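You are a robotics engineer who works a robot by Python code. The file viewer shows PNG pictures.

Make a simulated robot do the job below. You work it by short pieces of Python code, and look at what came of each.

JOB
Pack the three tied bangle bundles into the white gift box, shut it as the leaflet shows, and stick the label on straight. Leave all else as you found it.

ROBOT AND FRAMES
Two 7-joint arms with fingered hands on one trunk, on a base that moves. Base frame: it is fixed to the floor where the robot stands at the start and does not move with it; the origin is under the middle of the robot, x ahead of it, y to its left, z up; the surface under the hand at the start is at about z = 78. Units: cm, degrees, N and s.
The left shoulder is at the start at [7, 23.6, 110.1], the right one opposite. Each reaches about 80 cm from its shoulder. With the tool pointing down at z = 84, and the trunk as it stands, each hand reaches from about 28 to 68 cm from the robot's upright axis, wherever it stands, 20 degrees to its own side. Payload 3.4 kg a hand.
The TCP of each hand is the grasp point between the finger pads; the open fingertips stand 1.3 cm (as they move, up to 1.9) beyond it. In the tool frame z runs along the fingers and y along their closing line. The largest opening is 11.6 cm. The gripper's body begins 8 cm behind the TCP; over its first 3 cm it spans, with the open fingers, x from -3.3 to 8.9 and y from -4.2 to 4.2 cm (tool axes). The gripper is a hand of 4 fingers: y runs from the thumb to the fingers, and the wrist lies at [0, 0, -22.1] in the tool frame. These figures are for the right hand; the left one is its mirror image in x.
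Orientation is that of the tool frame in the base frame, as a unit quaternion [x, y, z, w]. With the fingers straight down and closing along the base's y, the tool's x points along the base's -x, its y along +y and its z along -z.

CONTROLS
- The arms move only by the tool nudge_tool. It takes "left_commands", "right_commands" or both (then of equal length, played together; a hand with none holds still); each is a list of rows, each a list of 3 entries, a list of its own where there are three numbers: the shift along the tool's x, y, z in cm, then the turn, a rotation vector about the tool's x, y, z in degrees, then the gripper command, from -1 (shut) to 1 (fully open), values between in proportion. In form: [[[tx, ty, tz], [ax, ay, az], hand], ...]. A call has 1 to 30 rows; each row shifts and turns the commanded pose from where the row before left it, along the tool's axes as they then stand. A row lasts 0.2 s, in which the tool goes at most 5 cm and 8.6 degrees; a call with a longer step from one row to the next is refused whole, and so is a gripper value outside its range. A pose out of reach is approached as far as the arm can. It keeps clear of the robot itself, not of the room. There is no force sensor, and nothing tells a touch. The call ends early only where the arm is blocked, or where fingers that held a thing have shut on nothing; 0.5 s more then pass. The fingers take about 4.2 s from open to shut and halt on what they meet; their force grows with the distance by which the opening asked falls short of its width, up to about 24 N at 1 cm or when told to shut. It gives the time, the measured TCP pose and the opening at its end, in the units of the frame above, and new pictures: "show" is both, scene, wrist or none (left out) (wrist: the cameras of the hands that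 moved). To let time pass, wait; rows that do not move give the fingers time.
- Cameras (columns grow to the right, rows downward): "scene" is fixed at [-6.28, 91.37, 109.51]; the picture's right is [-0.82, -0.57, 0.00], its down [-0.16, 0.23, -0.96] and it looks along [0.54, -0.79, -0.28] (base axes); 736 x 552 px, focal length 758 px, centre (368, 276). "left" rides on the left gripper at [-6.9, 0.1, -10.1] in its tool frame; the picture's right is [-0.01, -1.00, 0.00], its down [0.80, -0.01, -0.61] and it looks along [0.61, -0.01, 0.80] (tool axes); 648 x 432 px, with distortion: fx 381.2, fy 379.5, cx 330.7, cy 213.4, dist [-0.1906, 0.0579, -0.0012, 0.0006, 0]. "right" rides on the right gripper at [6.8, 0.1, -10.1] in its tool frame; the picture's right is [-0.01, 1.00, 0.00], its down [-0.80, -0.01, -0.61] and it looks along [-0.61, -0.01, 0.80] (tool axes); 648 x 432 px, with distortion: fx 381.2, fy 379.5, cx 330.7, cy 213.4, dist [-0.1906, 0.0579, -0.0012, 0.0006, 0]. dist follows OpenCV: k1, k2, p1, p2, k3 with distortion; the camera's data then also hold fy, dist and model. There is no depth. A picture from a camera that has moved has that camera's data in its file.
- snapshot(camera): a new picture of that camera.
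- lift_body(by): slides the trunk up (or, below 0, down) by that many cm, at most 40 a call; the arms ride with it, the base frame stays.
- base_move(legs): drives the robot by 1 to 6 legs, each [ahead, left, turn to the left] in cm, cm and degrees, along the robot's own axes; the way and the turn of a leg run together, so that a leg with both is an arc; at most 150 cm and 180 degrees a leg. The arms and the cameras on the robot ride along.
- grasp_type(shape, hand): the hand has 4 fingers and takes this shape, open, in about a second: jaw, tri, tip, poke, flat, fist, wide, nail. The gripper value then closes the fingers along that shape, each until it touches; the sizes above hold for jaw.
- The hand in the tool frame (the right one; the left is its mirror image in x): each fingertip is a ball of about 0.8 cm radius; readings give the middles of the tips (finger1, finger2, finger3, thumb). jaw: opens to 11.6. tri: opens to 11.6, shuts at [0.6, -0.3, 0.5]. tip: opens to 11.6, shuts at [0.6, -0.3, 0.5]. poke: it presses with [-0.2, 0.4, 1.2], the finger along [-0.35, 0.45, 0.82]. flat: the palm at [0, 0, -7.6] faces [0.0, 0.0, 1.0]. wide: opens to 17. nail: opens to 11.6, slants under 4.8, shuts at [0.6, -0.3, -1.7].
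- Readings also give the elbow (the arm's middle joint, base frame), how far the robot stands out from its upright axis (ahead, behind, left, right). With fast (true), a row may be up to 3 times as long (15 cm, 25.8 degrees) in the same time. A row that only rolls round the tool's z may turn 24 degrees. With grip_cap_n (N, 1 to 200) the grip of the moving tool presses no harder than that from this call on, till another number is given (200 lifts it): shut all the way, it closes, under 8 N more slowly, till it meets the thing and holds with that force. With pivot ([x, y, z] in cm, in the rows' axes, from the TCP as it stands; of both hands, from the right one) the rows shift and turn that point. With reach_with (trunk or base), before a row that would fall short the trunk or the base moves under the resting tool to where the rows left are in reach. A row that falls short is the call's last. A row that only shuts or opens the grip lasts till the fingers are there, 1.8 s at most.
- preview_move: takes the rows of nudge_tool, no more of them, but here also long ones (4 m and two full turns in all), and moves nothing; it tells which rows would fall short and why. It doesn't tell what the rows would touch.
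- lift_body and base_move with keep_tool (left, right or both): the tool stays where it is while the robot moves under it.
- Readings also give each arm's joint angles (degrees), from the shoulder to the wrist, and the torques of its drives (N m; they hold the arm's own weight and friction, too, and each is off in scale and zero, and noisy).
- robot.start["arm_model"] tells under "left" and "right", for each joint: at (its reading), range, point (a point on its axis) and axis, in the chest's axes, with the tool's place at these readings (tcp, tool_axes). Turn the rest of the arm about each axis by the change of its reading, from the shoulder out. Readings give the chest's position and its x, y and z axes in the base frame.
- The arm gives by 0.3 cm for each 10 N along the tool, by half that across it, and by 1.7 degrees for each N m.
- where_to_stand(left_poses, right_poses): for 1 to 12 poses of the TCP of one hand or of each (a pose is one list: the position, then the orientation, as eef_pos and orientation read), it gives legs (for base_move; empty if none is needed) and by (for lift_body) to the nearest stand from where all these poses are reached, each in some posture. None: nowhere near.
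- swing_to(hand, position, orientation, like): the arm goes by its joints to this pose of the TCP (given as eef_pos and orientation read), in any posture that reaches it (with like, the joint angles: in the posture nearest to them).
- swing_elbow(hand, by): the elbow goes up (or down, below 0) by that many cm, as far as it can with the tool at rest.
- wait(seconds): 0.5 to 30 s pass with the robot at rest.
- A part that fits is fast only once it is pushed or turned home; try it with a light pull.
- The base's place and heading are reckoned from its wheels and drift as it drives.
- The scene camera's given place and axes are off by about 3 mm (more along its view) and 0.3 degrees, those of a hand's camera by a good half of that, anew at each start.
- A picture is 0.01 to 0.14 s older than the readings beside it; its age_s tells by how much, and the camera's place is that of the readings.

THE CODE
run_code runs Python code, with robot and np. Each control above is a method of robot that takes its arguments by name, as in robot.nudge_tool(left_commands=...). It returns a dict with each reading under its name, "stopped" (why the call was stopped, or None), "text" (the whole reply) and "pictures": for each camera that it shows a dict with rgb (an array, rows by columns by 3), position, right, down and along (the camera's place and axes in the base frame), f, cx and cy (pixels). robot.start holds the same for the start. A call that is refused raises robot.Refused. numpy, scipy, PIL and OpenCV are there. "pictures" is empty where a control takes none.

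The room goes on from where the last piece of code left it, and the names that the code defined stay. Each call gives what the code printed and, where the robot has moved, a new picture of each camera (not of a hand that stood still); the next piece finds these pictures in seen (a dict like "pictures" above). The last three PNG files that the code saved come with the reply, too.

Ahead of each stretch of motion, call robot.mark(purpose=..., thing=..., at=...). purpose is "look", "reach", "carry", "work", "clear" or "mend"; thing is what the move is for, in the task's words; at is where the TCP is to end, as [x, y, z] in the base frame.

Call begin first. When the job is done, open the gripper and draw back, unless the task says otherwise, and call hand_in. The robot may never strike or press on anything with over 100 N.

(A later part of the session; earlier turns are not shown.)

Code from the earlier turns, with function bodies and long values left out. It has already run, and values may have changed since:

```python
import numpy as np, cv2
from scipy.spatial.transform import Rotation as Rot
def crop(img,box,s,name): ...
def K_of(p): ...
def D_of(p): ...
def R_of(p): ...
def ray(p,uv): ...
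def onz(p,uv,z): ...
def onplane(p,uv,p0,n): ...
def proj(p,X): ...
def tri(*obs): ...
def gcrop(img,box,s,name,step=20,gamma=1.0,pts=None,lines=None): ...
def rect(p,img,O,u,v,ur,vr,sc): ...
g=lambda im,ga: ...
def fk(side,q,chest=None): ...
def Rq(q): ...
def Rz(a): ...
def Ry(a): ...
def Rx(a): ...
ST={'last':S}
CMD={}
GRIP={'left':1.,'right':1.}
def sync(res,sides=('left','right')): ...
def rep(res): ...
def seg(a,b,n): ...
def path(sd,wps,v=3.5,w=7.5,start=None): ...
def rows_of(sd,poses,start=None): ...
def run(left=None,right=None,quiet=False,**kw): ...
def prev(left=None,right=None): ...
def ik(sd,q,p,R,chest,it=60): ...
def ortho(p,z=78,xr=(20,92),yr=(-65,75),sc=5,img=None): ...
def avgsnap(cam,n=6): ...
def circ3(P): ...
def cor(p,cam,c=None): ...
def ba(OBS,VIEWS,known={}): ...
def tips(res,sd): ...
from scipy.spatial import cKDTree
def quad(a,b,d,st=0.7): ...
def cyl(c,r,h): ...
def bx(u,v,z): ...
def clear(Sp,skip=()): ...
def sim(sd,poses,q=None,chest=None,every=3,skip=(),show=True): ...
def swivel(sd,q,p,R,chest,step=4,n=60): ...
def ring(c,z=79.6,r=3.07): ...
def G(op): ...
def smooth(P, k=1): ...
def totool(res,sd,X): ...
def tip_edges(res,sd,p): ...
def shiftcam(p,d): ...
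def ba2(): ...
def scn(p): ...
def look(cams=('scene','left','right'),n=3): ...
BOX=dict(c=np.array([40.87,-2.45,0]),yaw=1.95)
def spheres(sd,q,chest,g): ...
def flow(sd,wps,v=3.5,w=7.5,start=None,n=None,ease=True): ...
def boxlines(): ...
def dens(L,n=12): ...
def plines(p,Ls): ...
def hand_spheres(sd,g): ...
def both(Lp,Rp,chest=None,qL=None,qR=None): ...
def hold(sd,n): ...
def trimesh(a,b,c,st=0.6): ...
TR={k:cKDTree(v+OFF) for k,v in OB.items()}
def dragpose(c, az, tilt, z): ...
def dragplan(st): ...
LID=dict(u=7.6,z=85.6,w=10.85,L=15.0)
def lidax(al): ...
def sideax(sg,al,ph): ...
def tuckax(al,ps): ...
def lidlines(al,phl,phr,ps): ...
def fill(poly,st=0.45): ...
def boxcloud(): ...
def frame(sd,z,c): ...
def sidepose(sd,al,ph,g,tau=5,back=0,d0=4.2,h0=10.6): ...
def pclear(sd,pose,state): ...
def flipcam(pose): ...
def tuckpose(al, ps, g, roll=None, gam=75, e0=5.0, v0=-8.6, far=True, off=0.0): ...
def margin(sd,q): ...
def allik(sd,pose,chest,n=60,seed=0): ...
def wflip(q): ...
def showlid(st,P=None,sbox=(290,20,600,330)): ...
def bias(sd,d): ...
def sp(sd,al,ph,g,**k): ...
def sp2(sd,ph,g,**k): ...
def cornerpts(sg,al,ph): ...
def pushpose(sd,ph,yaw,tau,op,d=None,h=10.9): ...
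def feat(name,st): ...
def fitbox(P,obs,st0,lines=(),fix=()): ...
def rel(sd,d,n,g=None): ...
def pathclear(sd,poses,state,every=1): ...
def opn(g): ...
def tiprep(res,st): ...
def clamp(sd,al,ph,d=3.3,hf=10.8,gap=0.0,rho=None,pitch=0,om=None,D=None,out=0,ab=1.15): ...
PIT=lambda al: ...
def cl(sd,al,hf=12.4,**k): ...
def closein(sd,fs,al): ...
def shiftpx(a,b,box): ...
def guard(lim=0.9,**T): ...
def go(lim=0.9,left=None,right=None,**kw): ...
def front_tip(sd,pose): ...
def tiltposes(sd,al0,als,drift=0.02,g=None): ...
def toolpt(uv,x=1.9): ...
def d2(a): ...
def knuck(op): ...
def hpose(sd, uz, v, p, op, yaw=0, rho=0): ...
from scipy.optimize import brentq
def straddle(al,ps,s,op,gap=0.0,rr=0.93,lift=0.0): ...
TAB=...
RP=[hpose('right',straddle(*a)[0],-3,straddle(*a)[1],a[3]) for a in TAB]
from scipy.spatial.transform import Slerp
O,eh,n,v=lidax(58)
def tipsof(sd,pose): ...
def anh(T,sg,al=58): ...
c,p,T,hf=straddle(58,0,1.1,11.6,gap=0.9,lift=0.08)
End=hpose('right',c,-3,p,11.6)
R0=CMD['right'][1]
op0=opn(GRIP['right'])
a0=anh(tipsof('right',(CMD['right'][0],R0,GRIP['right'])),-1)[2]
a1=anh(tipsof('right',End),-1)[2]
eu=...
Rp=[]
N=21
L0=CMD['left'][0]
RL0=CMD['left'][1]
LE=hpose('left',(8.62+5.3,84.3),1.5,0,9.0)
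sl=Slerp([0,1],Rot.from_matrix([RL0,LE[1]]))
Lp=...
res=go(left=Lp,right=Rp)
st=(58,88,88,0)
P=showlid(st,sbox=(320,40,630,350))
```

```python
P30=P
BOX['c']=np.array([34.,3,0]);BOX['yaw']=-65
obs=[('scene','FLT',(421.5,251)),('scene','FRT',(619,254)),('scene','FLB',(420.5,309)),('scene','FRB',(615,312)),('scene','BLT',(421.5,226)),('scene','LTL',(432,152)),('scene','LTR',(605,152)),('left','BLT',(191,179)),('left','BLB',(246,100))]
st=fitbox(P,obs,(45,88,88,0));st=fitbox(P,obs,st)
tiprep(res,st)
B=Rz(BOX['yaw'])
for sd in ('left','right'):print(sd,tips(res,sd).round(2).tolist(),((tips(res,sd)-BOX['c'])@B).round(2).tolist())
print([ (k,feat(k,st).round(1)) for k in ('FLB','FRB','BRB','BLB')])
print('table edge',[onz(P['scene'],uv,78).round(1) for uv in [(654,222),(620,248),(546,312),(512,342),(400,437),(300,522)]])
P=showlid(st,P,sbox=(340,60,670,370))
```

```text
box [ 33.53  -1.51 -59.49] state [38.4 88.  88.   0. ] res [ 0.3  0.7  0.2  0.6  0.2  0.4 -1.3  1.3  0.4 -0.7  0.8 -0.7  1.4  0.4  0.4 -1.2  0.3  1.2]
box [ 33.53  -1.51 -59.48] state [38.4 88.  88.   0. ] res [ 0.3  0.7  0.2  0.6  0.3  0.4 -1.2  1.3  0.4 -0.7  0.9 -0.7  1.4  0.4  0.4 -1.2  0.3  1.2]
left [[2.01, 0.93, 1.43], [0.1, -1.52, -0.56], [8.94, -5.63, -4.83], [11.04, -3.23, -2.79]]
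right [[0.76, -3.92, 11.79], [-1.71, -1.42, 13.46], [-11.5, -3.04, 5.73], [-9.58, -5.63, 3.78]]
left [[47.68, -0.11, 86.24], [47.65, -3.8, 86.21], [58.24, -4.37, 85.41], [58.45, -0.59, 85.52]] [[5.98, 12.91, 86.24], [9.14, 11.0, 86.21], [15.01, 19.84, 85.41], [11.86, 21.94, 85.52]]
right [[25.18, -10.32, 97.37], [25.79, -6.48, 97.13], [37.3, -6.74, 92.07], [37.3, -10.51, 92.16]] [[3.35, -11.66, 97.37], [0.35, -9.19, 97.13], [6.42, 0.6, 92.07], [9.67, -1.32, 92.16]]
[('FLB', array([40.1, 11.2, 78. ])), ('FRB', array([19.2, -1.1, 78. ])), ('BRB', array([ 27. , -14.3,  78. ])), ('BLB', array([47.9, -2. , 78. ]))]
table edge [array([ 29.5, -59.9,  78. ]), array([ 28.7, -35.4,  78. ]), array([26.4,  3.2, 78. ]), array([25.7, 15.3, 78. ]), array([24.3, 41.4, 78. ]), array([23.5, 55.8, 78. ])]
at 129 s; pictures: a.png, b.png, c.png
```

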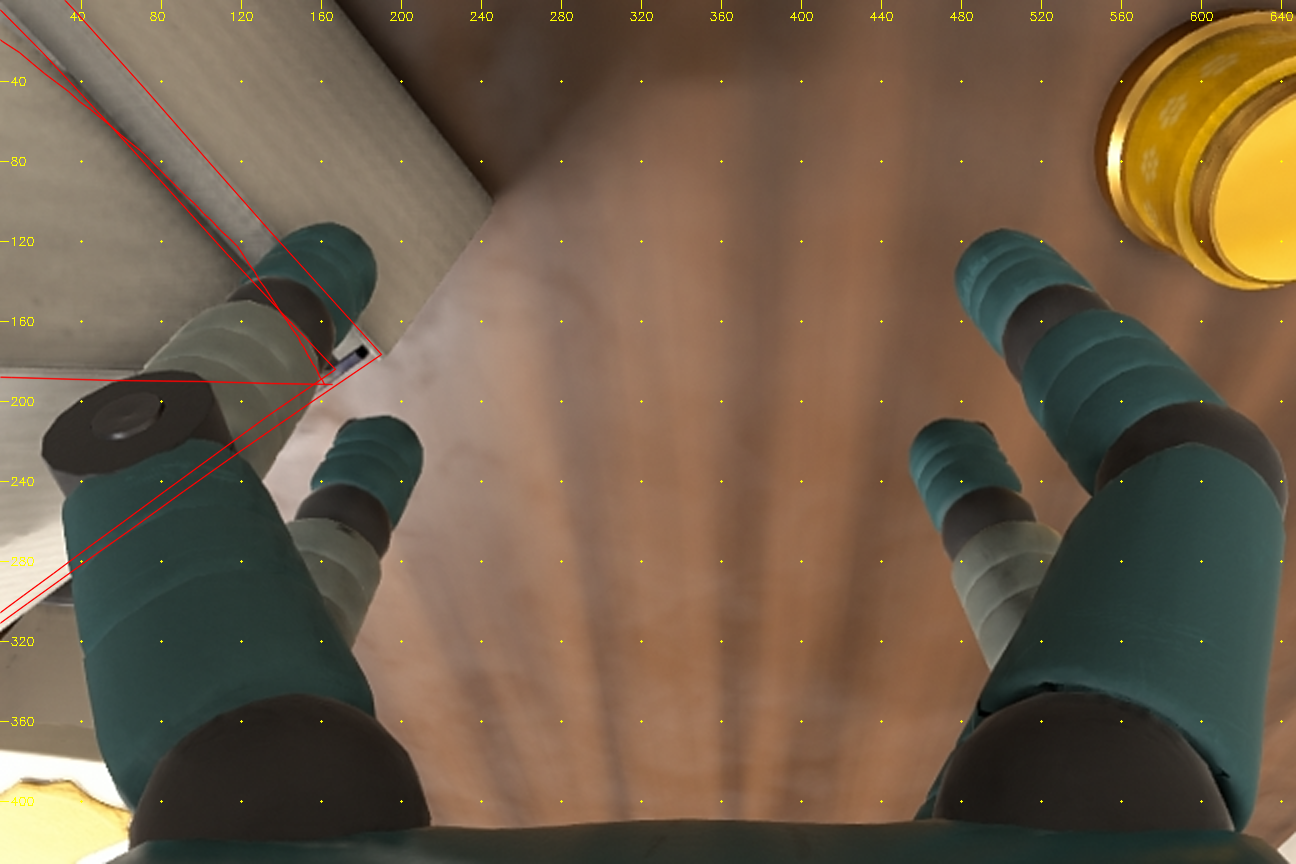

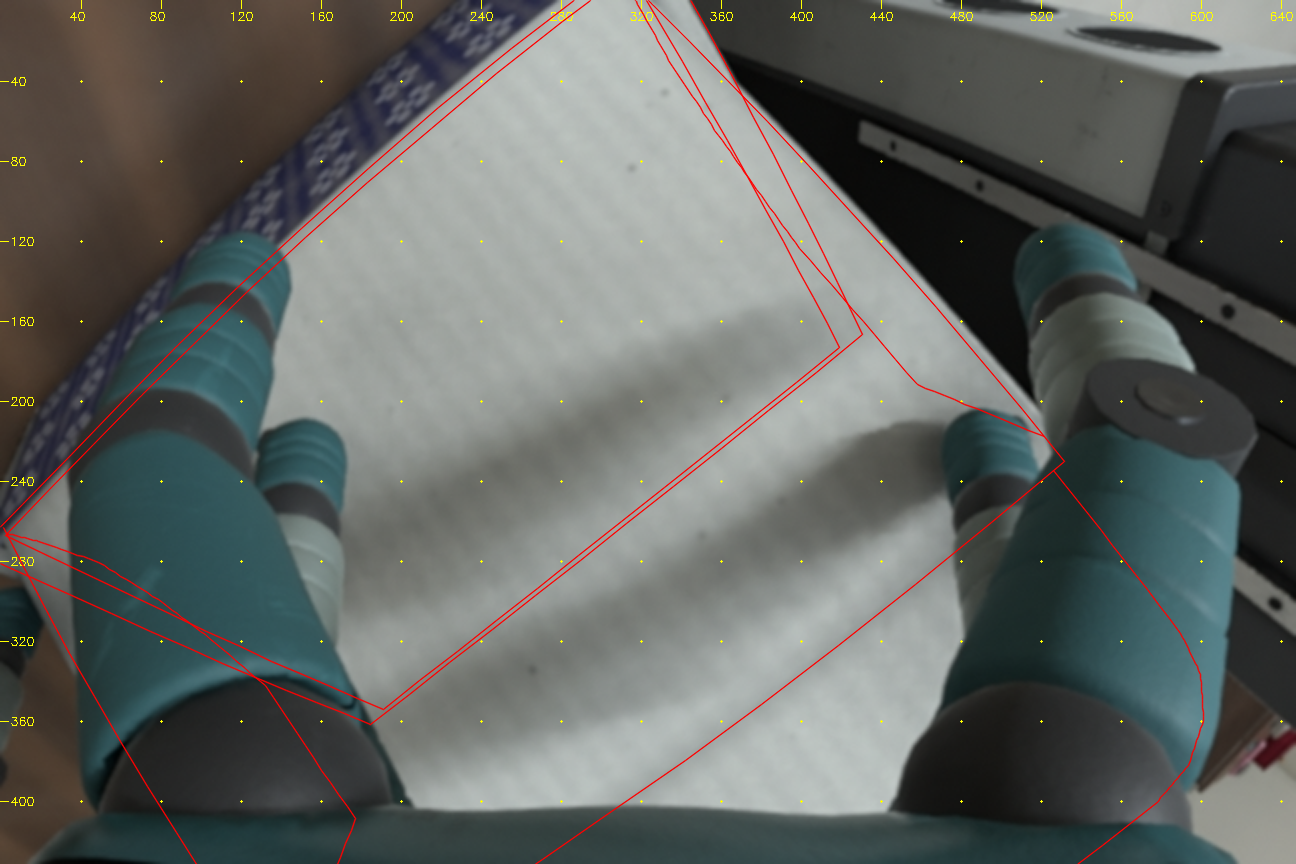

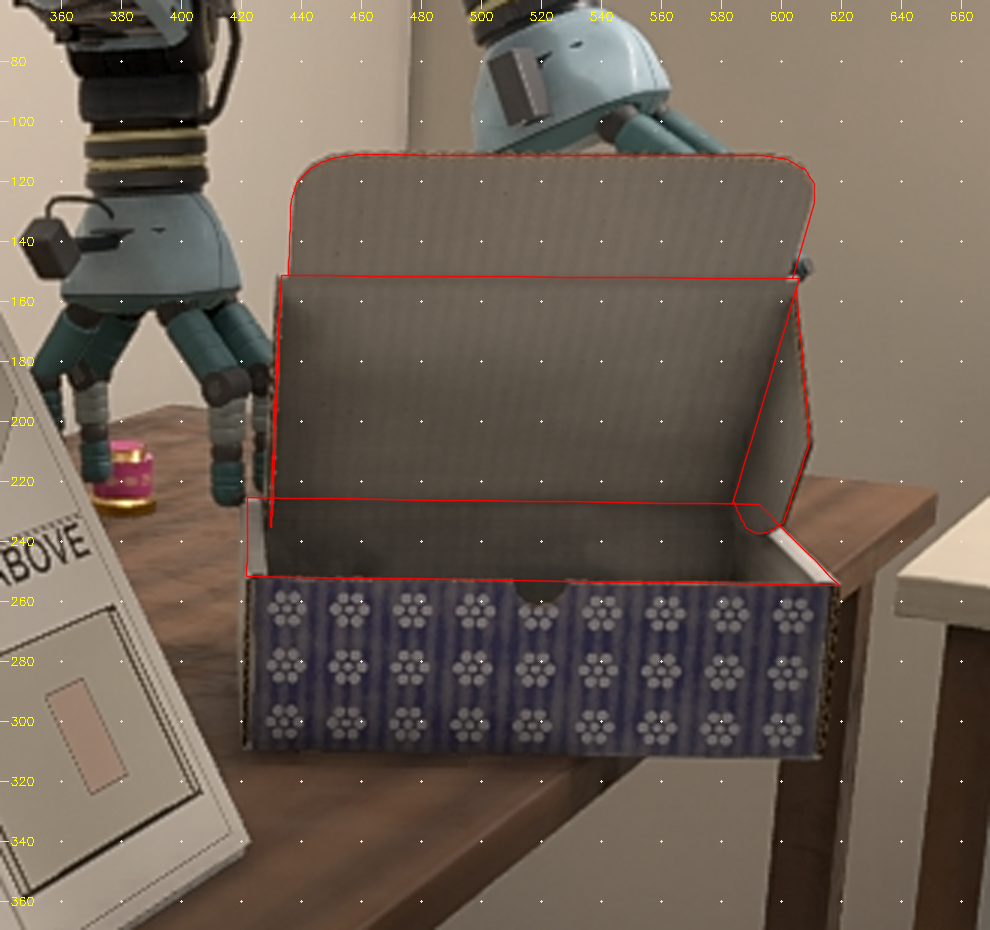

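```python
def wpose(sd,pos,p=0,op=9,yaw=0,rho=0):
    sg=1 if sd=='left' else -1
    return np.array(pos,float),Ry(p)@Rz(yaw)@Rx(-sg*rho)@frame(sd,np.array([0,0,-1.]),np.array([0,sg,0.])),G(op)
def attip(sd,T,k,**kw):
    q=wpose(sd,(0,0,0),**kw);return (np.array(T,float)-tipsof(sd,q)[k],q[1],q[2])
print(CMD['left'][0],CMD['right'][0],opn(GRIP['left']),opn(GRIP['right']))
ch0=np.array(ST['last']['chest position'])
for dx,dz in ((0,0),(-6,0),(-12,-6),(-16,-12)):
    ch=(ch0+[dx,0,dz]).tolist();print('base',dx,dz)
    for kw in (dict(rho=0,op=9),dict(rho=20,op=9),dict(rho=20,op=6),dict(rho=20,op=9,yaw=-25)):
        C1=attip('right',bx(-8.8,-10,83.5),3,**kw);C2=attip('right',(31.5,-12.5,83.5),3,**kw)
        Pp=flow('right',[((30,-17,97),None),((C1[0][0],-15,92),C1[1],C1[2]),C1]);n1=len(Pp);Pp+=flow('right',[C2],start=C1)
        Q=sim('right',Pp,chest=ch,show=False);print(kw,C1[0],np.round(Q[n1-1]),np.round(Q[-1]),max(np.linalg.norm(fk('right',q,ch)[0]-p[0]) for q,p in zip(Q,Pp)).round(1),spheres('right',Q[n1-1],ch,0)[1][8,:3].round())
        if dx==0:print('    ',pclear('right',C1,st))
    for x in (51,55):
        Pp=flow('left',[wpose('left',(x,0,84.3),yaw=-90,op=11.6,p=5)]);sim('left',Pp[-1:],q=sim('left',Pp,chest=ch,show=False)[-1],chest=ch,skip=('lid','box'))
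```

```text
[53.08 -2.26 86.33] [31.47 -8.5  95.23] 9.0 11.6
base 0 0
{'rho': 0, 'op': 9} [15.15  2.89 84.  ] [  32.   -7. -134.  100. -153.   81.  136.] [  55.   20. -140.  120. -156.   67.  131.] 1.2 [ 36. -19. 113.]
     {'lid': (6.4, 34), 'L': (19.5, 4), 'R': (3.4, 21), 'tuck': (5.0, 33), 'box': (0.4, 18), 'leaf': 21.0, 'table': 4.7}
{'rho': 20, 'op': 9} [15.15  2.6  84.62] [ -66.    1.  -25.  109. -164.   41.   -1.] [ -50.   29.  -26.  124. -164.   56.   31.] 1.8 [ -1. -23. 124.]
     {'lid': (5.4, 33), 'L': (19.8, 4), 'R': (1.9, 21), 'tuck': (3.4, 33), 'box': (-0.3, 18), 'leaf': 21.5, 'table': 4.7}
{'rho': 20, 'op': 6} [16.65  2.6  84.62] [ -66.   -1.  -23.  110. -164.   43.   -4.] [ -42.   36.  -33.  123. -164.   56.   40.] 1.7 [ -1. -22. 124.]
     {'lid': (4.1, 33), 'L': (18.4, 4), 'R': (1.0, 22), 'tuck': (1.9, 33), 'box': (-0.5, 18), 'leaf': 21.5, 'table': 4.7}
{'rho': 20, 'op': 9, 'yaw': -25} [16.32  4.69 84.62] [ -66.   -3.  -26.  102. -164.   27.   16.] [ -66.  -23.   -2.  122. -164.   54.   -5.] 2.6 [ -1. -21. 124.]
     {'lid': (7.5, 33), 'L': (19.1, 4), 'R': (2.9, 21), 'tuck': (4.8, 33), 'box': (-0.1, 18), 'leaf': 20.9, 'table': 4.7}
0 [51.   0.  84.3] e0.0 [  48   12  -95   76 -124   71  -18] elb [ 43.  26. 119.] hand ('pots', 10.4) arm ('leaflet', 7.1)
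0 [55.   0.  84.3] e0.0 [  49    8  -92   66 -121   71  -26] elb [ 44.  24. 119.] hand ('pots', 7.0) arm ('leaflet', 7.8)
base -6 0
{'rho': 0, 'op': 9} [15.15  2.89 84.  ] [  40.   -3. -130.  102. -148.   77.  131.] [  60.   24. -136.  117. -148.   62.  121.] 0.3 [ 33. -20. 115.]
{'rho': 20, 'op': 9} [15.15  2.6  84.62] [ -66.   -6.  -21.  112. -164.   44.   -7.] [  -5.   53.  -66.  121. -157.   51.   66.] 1.3 [ -7. -20. 124.]
{'rho': 20, 'op': 6} [16.65  2.6  84.62] [  59.   -7. -147.  112. -164.   55.  159.] [  43.   52. -117.  120. -159.   41.   97.] 0.8 [ 39. -19. 121.]
{'rho': 20, 'op': 9, 'yaw': -25} [16.32  4.69 84.62] [ -66.  -16.  -18.  105. -164.   35.    3.] [ -56.  -23.    0.  120. -164.   60.   -3.] 2.3 [ -6. -15. 124.]
0 [51.   0.  84.3] e0.0 [  49    5  -89   60 -121   71  -30] elb [ 38.  23. 119.] hand ('pots', 10.4) arm ('leaflet', 9.3)
0 [55.   0.  84.3] e0.0 [  50   -2  -85   44 -119   70  -41] elb [ 38.  20. 120.] hand ('pots', 7.0) arm ('leaflet', 10.5)
base -12 -6
{'rho': 0, 'op': 9} [15.15  2.89 84.  ] [  59.   -4. -127.  113. -133.   75.  133.] [  78.   25. -136.  124. -133.   58.  117.] 2.7 [ 33. -20. 116.]
{'rho': 20, 'op': 9} [15.15  2.6  84.62] [  57.   14. -130.  124. -160.   62.  135.] [  82.   40. -145.  128. -153.   34.  119.] 3.4 [ 32. -28. 115.]
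{'rho': 20, 'op': 6} [16.65  2.6  84.62] [  31.   28. -107.  124. -163.   69.  106.] [  48.   57. -106.  126. -140.   48.   82.] 3.0 [ 23. -34. 109.]
{'rho': 20, 'op': 9, 'yaw': -25} [16.32  4.69 84.62] [ -66.  -18.  -19.  121. -164.   53.    6.] [ -48.  -23.    1.  129. -164.   76.    3.] 4.3 [-12. -15. 118.]
0 [51.   0.  84.3] e0.0 [  55    2  -82   53 -118   78  -38] elb [ 34.  22. 116.] hand ('pots', 10.4) arm ('leaflet', 9.8)
0 [55.   0.  84.3] e0.0 [  58   -9  -78   29 -117   75  -51] elb [ 34.  16. 118.] hand ('pots', 7.0) arm ('leaflet', 12.0)
base -16 -12
{'rho': 0, 'op': 9} [15.15  2.89 84.  ] [  94.  -18. -130.  120. -109.   53.  143.] [ 106.   10. -147.  129. -115.   39.  122.] 3.6 [ 32. -13. 125.]
{'rho': 20, 'op': 9} [15.15  2.6  84.62] [  81.    7. -132.  133. -146.   54.  146.] [  99.   41. -147.  133. -133.   31.  108.] 4.6 [ 34. -25. 119.]
{'rho': 20, 'op': 6} [16.65  2.6  84.62] [  81.   10. -131.  132. -144.   53.  142.] [ 100.   40. -147.  131. -129.   29.  105.] 4.0 [ 34. -26. 119.]
{'rho': 20, 'op': 9, 'yaw': -25} [16.32  4.69 84.62] [  75.    3. -128.  129. -149.   68.  170.] [  97.   33. -145.  135. -151.   40.  154.] 5.9 [ 33. -23. 116.]
0 [51.   0.  84.3] e0.0 [  61    0  -76   48 -117   84  -43] elb [ 31.  20. 113.] hand ('pots', 10.4) arm ('leaflet', 10.3)
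0 [55.   0.  84.3] e0.3 [  67  -18  -72   11 -117   78  -61] elb [ 30.  12. 116.] hand ('pots', 7.2) arm ('leaflet', 13.8)
at 129 s; pictures: none, as the robot has not moved
```

```python
def trees(state):
    T={k:cKDTree(X) for k,X in list(zip(('lid','L','R','tuck'),[fill(L) for L in lidlines(*state)]))+[('box',boxcloud())]};T['leaf']=TR['leaflet'];T['pots']=TR['pots'];return T
def fullclear(sd,poses,T,q=None,chest=None,show=True,lim=4):
    ch=chest or ST['last']['chest position'];Q=sim(sd,poses,q=q,chest=ch,show=False);rows={k:[] for k in T}
    for q_,p in zip(Q,poses):
        A=np.vstack(spheres(sd,q_,ch,p[2]))
        for k in T:rows[k].append((T[k].query(A[:,:3])[0]-A[:,3]).min())
    if show:
        for k,v in rows.items():
            if min(v)<lim:print(' ',sd,k,np.round(v,1))
        print('  ikerr',max(np.linalg.norm(fk(sd,q_,ch)[0]-p[0]) for q_,p in zip(Q,poses)).round(1),'q end',np.round(Q[-1]),'j5 min',np.min(np.array(Q)[:,4]).round(),'j6 max',np.max(np.array(Q)[:,5]).round())
    return Q,rows
T0=trees(st)
PN=hpose('left',(-7.62,84.7),5.3,-14,2.6);zt=PN[1][:,2];PA=(PN[0]+[0,0,3.2],PN[1],PN[2])
print(PN[0])
L0=CMD['left'][0];RL0=CMD['left'][1]
def lpath(x):
    return flow('left',[(L0+[1.8,1.3,2.0],RL0,G(8.3)),wpose('left',x[0:3],yaw=x[3],op=5.5),wpose('left',x[4:7],yaw=x[7],p=0,op=3.2),(x[8:11],PN[1],G(2.6)),PA,PN],v=2.6)
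x0=np.array([51,9,91,-50, 41.5,15.5,92,-70, 35.5,12.5,90.])
Lp=lpath(x0);print(len(Lp));QL,_=fullclear('left',Lp,T0)
BOX0=dict(BOX)
for cx in (41,43):
    BOX.update(c=np.array([cx,-2.5,0]),yaw=0.);E=hpose('left',(-7.62,84.7),5.3,-14,0);BOX.update(BOX0)
    sim('left',flow('left',[E],start=PN),q=QL[-1],skip=('lid','box'))
```

```text
[34.22  7.74 84.7 ]
20
  left lid [1.6 3.  3.2 3.6 3.8 4.2 5.1 5.7 6.3 6.  4.7 3.8 4.  4.6 5.1 5.1 3.8 3.6 4.1 4.4]
  left L [1.6 3.  3.2 3.6 3.8 4.2 4.7 5.4 6.  6.  4.6 3.2 2.9 3.3 3.2 2.5 2.1 2.7 2.8 2.7]
  left tuck [9.3 9.  8.2 7.6 6.2 5.5 5.6 6.  5.9 4.6 3.9 3.6 3.  3.1 3.6 3.9 2.7 2.1 1.8 1.9]
  left box [1.3 2.4 3.1 4.  4.8 5.5 6.  6.5 6.9 6.8 6.4 5.7 5.2 5.1 4.4 3.6 2.7 1.5 1.1 1.1]
  left leaf [7.7 7.9 8.  7.8 7.7 7.7 7.7 7.6 6.9 4.6 2.2 0.4 1.  1.6 3.2 4.4 6.5 7.5 7.  6.8]
  ikerr 0.2 q end [  64.   25. -140.  120. -164.   54.   72.] j5 min -164.0 j6 max 84.0
0 [34.18  7.51 84.7 ] e0.5 [  68   19 -145  119 -164   54   83] elb [ 46.  31. 125.] hand ('leaflet', 7.0) arm ('leaflet', 10.6)
3 [33.9   5.86 84.7 ] e0.0 [  65   12 -145  118 -164   63  107] elb [ 46.  28. 124.] hand ('leaflet', 8.5) arm ('leaflet', 11.1)
6 [33.6   4.09 84.7 ] e0.0 [  57   12 -136  114 -160   73  119] elb [ 44.  27. 121.] hand ('leaflet', 11.4) arm ('leaflet', 9.9)
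9 [33.38  2.8  84.7 ] e0.0 [  51   11 -130  111 -158   79  129] elb [ 43.  26. 119.] hand ('leaflet', 14.1) arm ('leaflet', 8.5)
0 [34.28  7.51 84.7 ] e0.5 [  67   20 -144  119 -164   54   82] elb [ 46.  31. 125.] hand ('leaflet', 6.9) arm ('leaflet', 10.6)
3 [34.66  5.86 84.7 ] e0.0 [  66   12 -144  118 -163   61  106] elb [ 47.  28. 124.] hand ('leaflet', 8.1) arm ('leaflet', 11.1)
6 [35.08  4.09 84.7 ] e0.0 [  59   12 -136  114 -159   71  118] elb [ 45.  27. 121.] hand ('leaflet', 10.6) arm ('leaflet', 10.6)
9 [35.38  2.8  84.7 ] e0.0 [  54   11 -130  110 -156   76  127] elb [ 44.  26. 120.] hand ('leaflet', 12.9) arm ('leaflet', 9.1)
at 129 s; pictures: none, as the robot has not moved
```

```python
def boxpath(PN_,c1,y1,n):
    c0=BOX0['c'];y0=BOX0['yaw'];l=Rz(-y0)@(PN_[0]-c0);p1=np.array([*c1,0])+Rz(y1)@l
    return flow('left',[(p1,Rz(y1-y0)@PN_[1],-1)],start=(PN_[0],PN_[1],-1),n=n)
for pit,rho,v0 in ((-14,0,5.3),(-11,0,5.3),(-11,8,5.3),(-11,14,5.3),(-11,8,3.8),(-9,14,6)):
    PN=hpose('left',(-7.62,84.7),v0,pit,2.6,rho=rho);PA=(PN[0]+[0,0,3.2],PN[1],PN[2])
    x0=np.array([51,8,92,-50, 41.5,13.8,95,-70, 35.0,12.2,91.])
    Lp=lpath(x0);QL,rows=fullclear('left',Lp,T0,show=False);Bp=boxpath(PN,(42,-2.5),0,16);Q2=np.array(sim('left',Bp,q=QL[-1],show=False))
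    print(pit,rho,v0,{k:round(min(v),1) for k,v in rows.items()},np.round(QL[-1]),Q2.min(0).round(),Q2[-1].round())
    prev(left=Lp+Bp)
```

```text
-14 0 5.3 {'lid': np.float64(1.6), 'L': np.float64(1.6), 'R': np.float64(13.3), 'tuck': np.float64(0.7), 'box': np.float64(1.1), 'leaf': np.float64(2.5), 'pots': np.float64(4.0)} [  64.   25. -140.  120. -164.   54.   72.] [  53.   10. -147.  111. -164.   54.   78.] [  53.   10. -131.  111. -156.   77.  129.]
left left hand would fall short: row 8, 9, 10, 11, 12, 13 (row 8: joint 5 at its end (1 is at the shoulder); short by 1.3 cm and 3.0 degrees; another posture of the arm reaches the last pose; with reach_with the robot looks for a place from which the rows are in reach)
left fingertips at the last pose, as now bent (base frame): [[29.4, 4.6, 82.2], [29.5, 0.8, 82.2], [39.7, 0.9, 85.1], [39.7, 4.7, 85.1]]
-11 0 5.3 {'lid': np.float64(1.6), 'L': np.float64(1.6), 'R': np.float64(13.1), 'tuck': np.float64(0.7), 'box': np.float64(1.2), 'leaf': np.float64(2.5), 'pots': np.float64(4.0)} [  40.   40. -115.  119. -164.   63.   46.] [  37.   22. -124.  111. -164.   63.   49.] [  37.   22. -113.  111. -164.   81.  109.]
left every row is in reach
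left fingertips at the last pose, as now bent (base frame): [[29.3, 4.6, 82.4], [29.4, 0.9, 82.5], [39.8, 0.9, 84.8], [39.7, 4.7, 84.8]]
-11 8 5.3 {'lid': np.float64(1.6), 'L': np.float64(1.6), 'R': np.float64(13.9), 'tuck': np.float64(0.7), 'box': np.float64(1.2), 'leaf': np.float64(2.5), 'pots': np.float64(4.0)} [  28.   45.  -98.  118. -154.   58.   27.] [  20.   21. -128.  114. -164.   58.   29.] [  50.   21. -126.  114. -164.   69.  122.]
left left hand would fall short: row 14, 15 (row 14: joint 5 at its end (1 is at the shoulder); short by 0.6 cm and 7.0 degrees; another posture of the arm reaches the last pose; with reach_with the robot looks for a place from which the rows are in reach)
left fingertips at the last pose, as now bent (base frame): [[29.4, 4.6, 82.2], [29.4, 0.8, 82.7], [39.7, 0.9, 85.1], [39.8, 4.7, 84.5]]
-11 14 5.3 {'lid': np.float64(1.6), 'L': np.float64(1.3), 'R': np.float64(13.8), 'tuck': np.float64(0.7), 'box': np.float64(1.2), 'leaf': np.float64(2.3), 'pots': np.float64(4.0)} [  30.   47.  -96.  116. -143.   54.   19.] [  16.    5. -147.  116. -164.   53.   21.] [  69.    5. -147.  116. -164.   56.  150.]
left left hand would fall short: row 15, 16, 17, 18 (row 15: joint 5 at its end (1 is at the shoulder); short by 0.5 cm and 6.0 degrees; another posture of the arm reaches the last pose; with reach_with the robot looks for a place from which the rows are in reach)
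left fingertips at the last pose, as now bent (base frame): [[29.4, 4.5, 82.0], [29.3, 0.8, 82.9], [39.7, 0.9, 85.3], [39.8, 4.6, 84.3]]
-11 8 3.8 {'lid': np.float64(1.6), 'L': np.float64(1.6), 'R': np.float64(12.4), 'tuck': np.float64(0.9), 'box': np.float64(1.2), 'leaf': np.float64(2.5), 'pots': np.float64(4.0)} [  27.   44.  -99.  118. -156.   59.   29.] [  21.   20. -124.  112. -164.   60.   31.] [  46.   20. -122.  112. -164.   71.  118.]
left every row is in reach
left fingertips at the last pose, as now bent (base frame): [[29.4, 3.1, 82.2], [29.4, -0.7, 82.7], [39.7, -0.6, 85.1], [39.8, 3.2, 84.5]]
-9 14 6 {'lid': np.float64(1.6), 'L': np.float64(0.7), 'R': np.float64(14.5), 'tuck': np.float64(0.7), 'box': np.float64(1.2), 'leaf': np.float64(2.3), 'pots': np.float64(4.0)} [  31.   46.  -96.  115. -140.   56.   18.] [  16.    7. -147.  115. -164.   53.   20.] [  70.    7. -147.  116. -164.   54.  149.]
left left hand would fall short: row 16, 17, 18 (row 16: joint 5 at its end (1 is at the shoulder); short by 0.6 cm and 7.0 degrees; another posture of the arm reaches the last pose; with reach_with the robot looks for a place from which the rows are in reach)
left fingertips at the last pose, as now bent (base frame): [[29.3, 5.2, 82.2], [29.3, 1.5, 83.1], [39.7, 1.6, 85.1], [39.8, 5.2, 84.1]]
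at 129 s; pictures: scene
```

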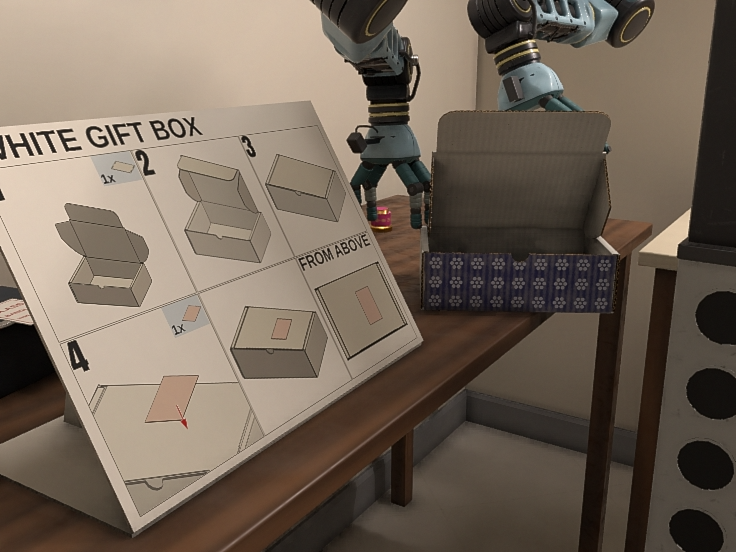

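```python
PN=hpose('left',(-7.64,84.7),5.0,-11,2.6);PA=(PN[0]+[-0.15,0.26,3.0],PN[1],PN[2])
x0=np.array([50.5,7,92,-48, 41.0,14.0,94.5,-68, 34.4,12.3,90.8])
Lp=lpath(x0);print(len(Lp));QL,rows=fullclear('left',Lp,T0)
R0=CMD['right'][0];RR0=CMD['right'][1]
RW=wpose('right',(56,-4.5,85.0),p=6,yaw=90,op=11.6)
sl=Slerp([0,1],Rot.from_matrix([RR0,RW[1]]))
Rp=flow('right',[(R0+[1.5,-2.2,1.0],RR0,1),((40,-14,94.5),sl(0.35).as_matrix(),1),((52,-12,88.5),sl(0.8).as_matrix(),1),RW],n=len(Lp))
QR,_=fullclear('right',Rp,T0);both(Lp,Rp)
Bp=boxpath(PN,(41.5,-2.5),0,18)
prev(left=Lp+Bp,right=Rp)
```

```text
20
  left lid [1.6 3.  3.2 3.4 3.5 3.4 3.7 4.2 4.9 4.6 3.1 2.1 2.7 3.8 4.6 5.1 4.2 3.8 3.9 4.3]
  left L [1.6 3.  3.2 3.4 3.5 3.4 3.6 4.1 4.4 4.4 3.2 2.5 3.1 3.8 3.5 3.4 2.6 3.1 3.2 3.1]
  left tuck [9.3 9.  8.1 7.5 5.9 4.8 4.3 4.5 4.5 3.9 3.2 1.8 1.  1.8 2.8 3.6 2.7 1.8 1.4 1.5]
  left box [1.3 2.4 3.2 4.1 4.8 5.3 5.9 6.4 6.8 7.2 7.5 7.5 7.6 7.  5.7 4.4 2.8 1.8 1.2 1.3]
  left leaf [7.7 7.9 8.1 8.1 8.  8.2 8.3 8.6 7.4 5.1 3.1 2.6 3.3 3.9 5.  5.6 6.8 7.9 7.5 7.2]
  ikerr 0.0 q end [  43.   38. -118.  119. -164.   62.   48.] j5 min -164.0 j6 max 85.0
  right lid [1.7 3.4 4.8 6.  6.5 6.7 6.7 6.7 6.6 6.4 6.2 5.9 5.6 5.4 5.4 5.5 5.5 6.1 7.2 7.7]
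  right R [ 2.   3.6  5.   6.2  7.3  8.3  9.2 10.1 11.1 12.2 13.3 14.6 16.  17.6 19.2 20.7 22.1 23.5 24.8 25.5]
  right tuck [ 2.1  3.9  5.7  7.4  9.1 10.6 12.1 13.1 13.3 13.5 13.8 14.1 14.4 14.8 15.2 15.5 15.2 14.8 14.3 14.1]
  ikerr 0.0 q end [  47.   15.  -86.   71. -123.   74.  -30.] j5 min -123.0 j6 max 96.0
hand-hand [ 8.4  9.1  8.9  8.8  8.9  9.3 10.  10.8 11.2 11.7 13.3 15.3 16.9 18.1 19.3 19.7 17.8 16.2 15.6 15.4]
left every row is in reach
left fingertips at the last pose, as now bent (base frame): [[28.8, 4.3, 82.4], [28.9, 0.5, 82.5], [39.3, 0.6, 84.8], [39.2, 4.4, 84.8]]
right right hand would fall short: row 17, 18, 19, 20 (row 17: the arm would meet the other arm; short by 1.0 cm and 2.0 degrees; the last pose is in reach with the trunk moved by -30.0 cm; with reach_with the robot looks for a place from which the rows are in reach)
right fingertips at the last pose, as now bent (base frame): [[57.8, -10.8, 84.4], [54.0, -10.4, 84.6], [54.0, 2.4, 84.7], [57.7, 2.4, 84.4]]
at 129 s; pictures: scene
```

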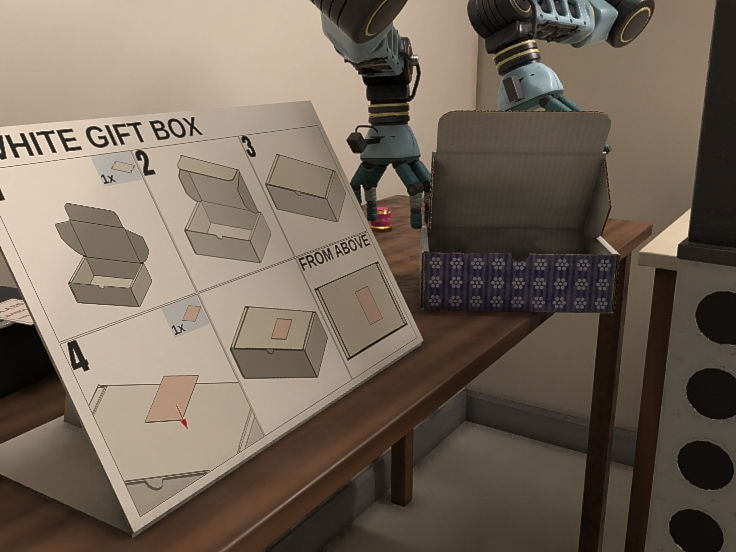

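```python
def prev2(Lp,Rp):
    n=max(len(Lp),len(Rp));Lp=list(Lp)+[Lp[-1]]*(n-len(Lp));Rp=list(Rp)+[Rp[-1]]*(n-len(Rp))
    t=robot.preview_move(left_commands=rows_of('left',Lp),right_commands=rows_of('right',Rp))['text'];print(t.split('\n')[0]);return 'every row' in t
x0=np.array([50.5,7,92,-48, 41.0,14.7,94.8,-68, 34.2,12.5,90.8])
Lp=lpath(x0);QL,rows=fullclear('left',Lp,T0,lim=3)
assert prev2(Lp,Rp)
robot.mark(purpose='mend',thing='white gift box',at=PN[0].tolist())
res=go(left=Lp,right=Rp)
print(((tips(res,'left')-BOX['c'])@Rz(BOX['yaw'])).round(2).tolist())
P=showlid(st,sbox=(340,60,670,370))
```

```text
left lid [1.6 3.  3.2 3.4 3.4 3.3 3.7 4.3 5.1 4.6 3.2 2.8 3.4 4.4 5.  5.3 4.2 3.8 3.9 4.3]
  left L [1.6 3.  3.2 3.4 3.5 3.3 3.6 4.2 4.4 4.5 3.3 3.3 3.9 4.4 4.  3.6 2.7 3.1 3.2 3.1]
  left tuck [9.3 9.  8.1 7.3 5.8 4.6 4.3 4.5 4.5 3.9 3.5 2.1 1.5 2.4 3.3 3.8 2.8 1.8 1.4 1.5]
  left box [1.3 2.4 3.3 4.1 4.8 5.4 5.9 6.4 7.  7.5 7.8 7.9 7.9 7.2 5.9 4.5 2.8 1.9 1.2 1.3]
  left leaf [7.7 7.9 8.1 8.1 8.  8.2 8.3 8.7 6.9 4.4 2.5 2.3 2.8 3.7 5.  5.7 6.8 7.9 7.5 7.2]
  ikerr 0.0 q end [  43.   38. -118.  119. -164.   62.   48.] j5 min -164.0 j6 max 85.0
left hand would fall short: row 16 (row 16: joint 5 at its end (1 is at the shoulder); short by 0.8 cm and 2.0 degrees; another posture of the arm reaches the last pose; with reach_with the robot looks for a place from which the rows are in reach)
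Traceback (most recent call last):
  File "code83", line 7, in <module>
    assert prev2(Lp,Rp)
           ~~~~~^^^^^^^
AssertionError
at 129 s; pictures: scene
```

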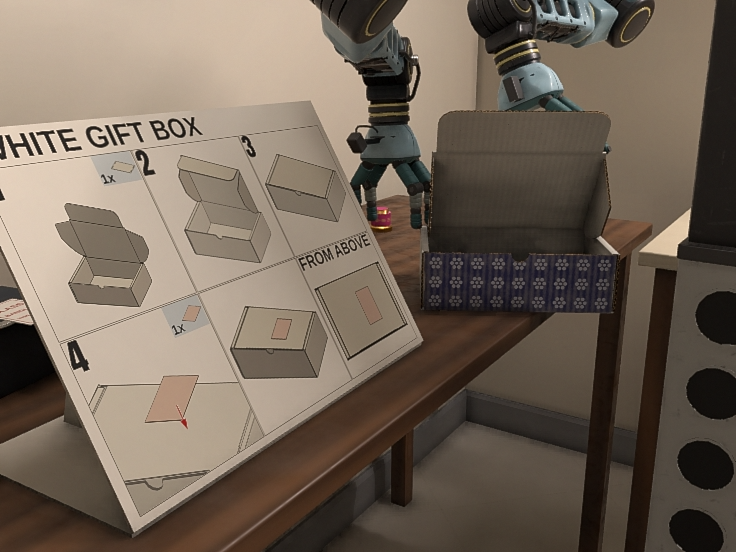

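```python
def lpath(x,pit):
    return flow('left',[(L0+[1.8,1.3,2.0],RL0,G(8.3)),wpose('left',x[0:3],yaw=x[3],op=5.5),wpose('left',x[4:7],yaw=x[7],p=0,op=3.2),(x[8:11],hpose('left',(0,0),0,pit*0.6,0,rho=3)[1],G(2.6)),(PA[0],hpose('left',(0,0),0,pit*0.93,0,rho=3)[1],PA[2]),PN],v=2.6)
for pit,rho in ((-10,2),(-9.5,3),(-9,0)):
    PN=hpose('left',(-7.64,84.7),4.8,pit,2.6,rho=rho);PA=(PN[0]+[-0.15,0.26,3.0],PN[1],PN[2])
    Lp=lpath(x0,pit);QL,rows=fullclear('left',Lp,T0,lim=1.55);prev2(Lp,Rp);Bp=boxpath(PN,(41.5,-2.5),0,18);prev(left=Lp+Bp)
```

```text
left tuck [9.3 9.  8.  7.3 5.8 4.6 4.3 4.5 4.5 3.9 3.4 2.  1.5 2.2 2.6 3.1 2.2 1.4 1.  1.2]
  left box [1.3 2.4 3.3 4.1 4.8 5.4 5.9 6.5 7.  7.5 7.8 7.9 7.9 7.1 5.6 4.2 2.6 1.8 1.2 1.3]
  ikerr 0.0 q end [  27.   42. -100.  119. -163.   65.   34.] j5 min -163.0 j6 max 85.0
every row is in reach
left every row is in reach
left fingertips at the last pose, as now bent (base frame): [[28.8, 4.1, 82.4], [28.9, 0.3, 82.6], [39.2, 0.4, 84.8], [39.2, 4.2, 84.6]]
  left tuck [9.3 9.  8.  7.3 5.8 4.6 4.3 4.5 4.5 3.9 3.4 2.  1.4 2.2 2.6 3.  2.2 1.3 0.9 1.1]
  left box [1.3 2.4 3.3 4.1 4.8 5.4 5.9 6.5 7.  7.5 7.8 7.9 7.9 7.1 5.6 4.2 2.6 1.8 1.2 1.3]
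  ikerr 0.0 q end [  28.   42. -100.  119. -161.   64.   33.] j5 min -161.0 j6 max 85.0
every row is in reach
left every row is in reach
left fingertips at the last pose, as now bent (base frame): [[28.8, 4.1, 82.4], [28.8, 0.3, 82.7], [39.2, 0.4, 84.7], [39.3, 4.2, 84.5]]
  left tuck [9.3 9.  8.  7.3 5.8 4.6 4.3 4.5 4.5 3.9 3.4 2.  1.4 2.1 2.6 3.  2.1 1.2 0.8 0.9]
  left box [1.3 2.4 3.3 4.1 4.8 5.4 5.9 6.5 7.  7.5 7.8 7.9 7.9 7.1 5.6 4.2 2.6 1.8 1.2 1.3]
  ikerr 0.0 q end [  30.   40. -104.  119. -164.   67.   38.] j5 min -164.0 j6 max 85.0
every row is in reach
left every row is in reach
left fingertips at the last pose, as now bent (base frame): [[28.7, 4.1, 82.6], [28.8, 0.3, 82.7], [39.3, 0.4, 84.6], [39.2, 4.2, 84.6]]
at 129 s; pictures: scene
```

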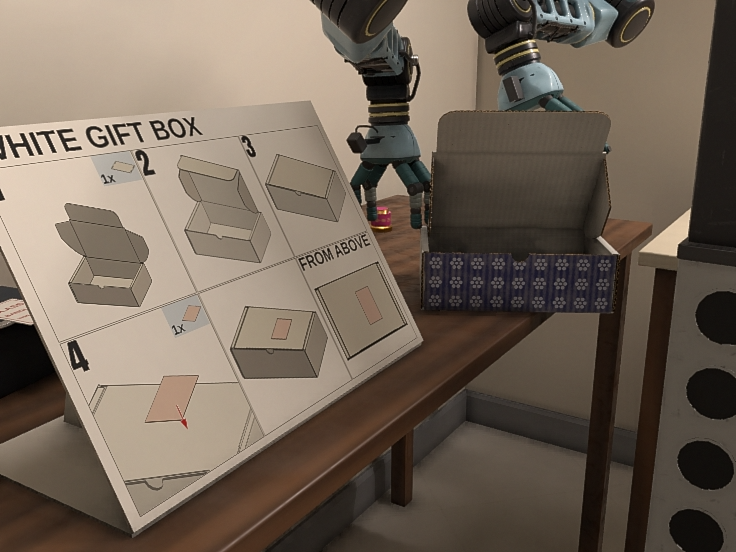

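```python
pit,rho=-10,2
PN=hpose('left',(-7.64,84.7),4.8,pit,2.6,rho=rho);PA=(PN[0]+[-0.15,0.26,3.0],PN[1],PN[2]);Lp=lpath(x0,pit)
robot.mark(purpose='mend',thing='white gift box',at=PN[0].tolist())
res=go(left=Lp,right=Rp)
print(((tips(res,'left')-BOX['c'])@Rz(BOX['yaw'])).round(2).tolist())
P=showlid(st,sbox=(340,60,670,370))
```

```text
guard left 2.3 ik 0.0
guard right 4.4 ik 0.0
t 133.5 stopped None chest [16.13, 0.08, 137.13] base [15.78, 0.08, -0.1]
left [33.87, 7.49, 84.07] err [ 0.09 -0.02 -0.63] [-0.69 -1.58  0.19] open 2.6 q [42.3, 37.7, -117.8, 117.6, -164.2, 60.4, 48.4] elbow [37.46, 38.23, 119.2]
right [55.94, -4.22, 85.08] err [-0.06  0.28  0.08] [-0.1  -0.04  0.23] open 11.59 q [47.1, 14.7, -86.4, 71.3, -122.8, 73.6, -30.0] elbow [42.48, -28.05, 118.85]
[[-9.58, 6.75, 83.28], [-9.56, 2.95, 83.31], [-5.56, 2.93, 84.1], [-5.41, 6.72, 83.96]]
at 134 s; pictures: scene, right, left, a.png, b.png, c.png
```

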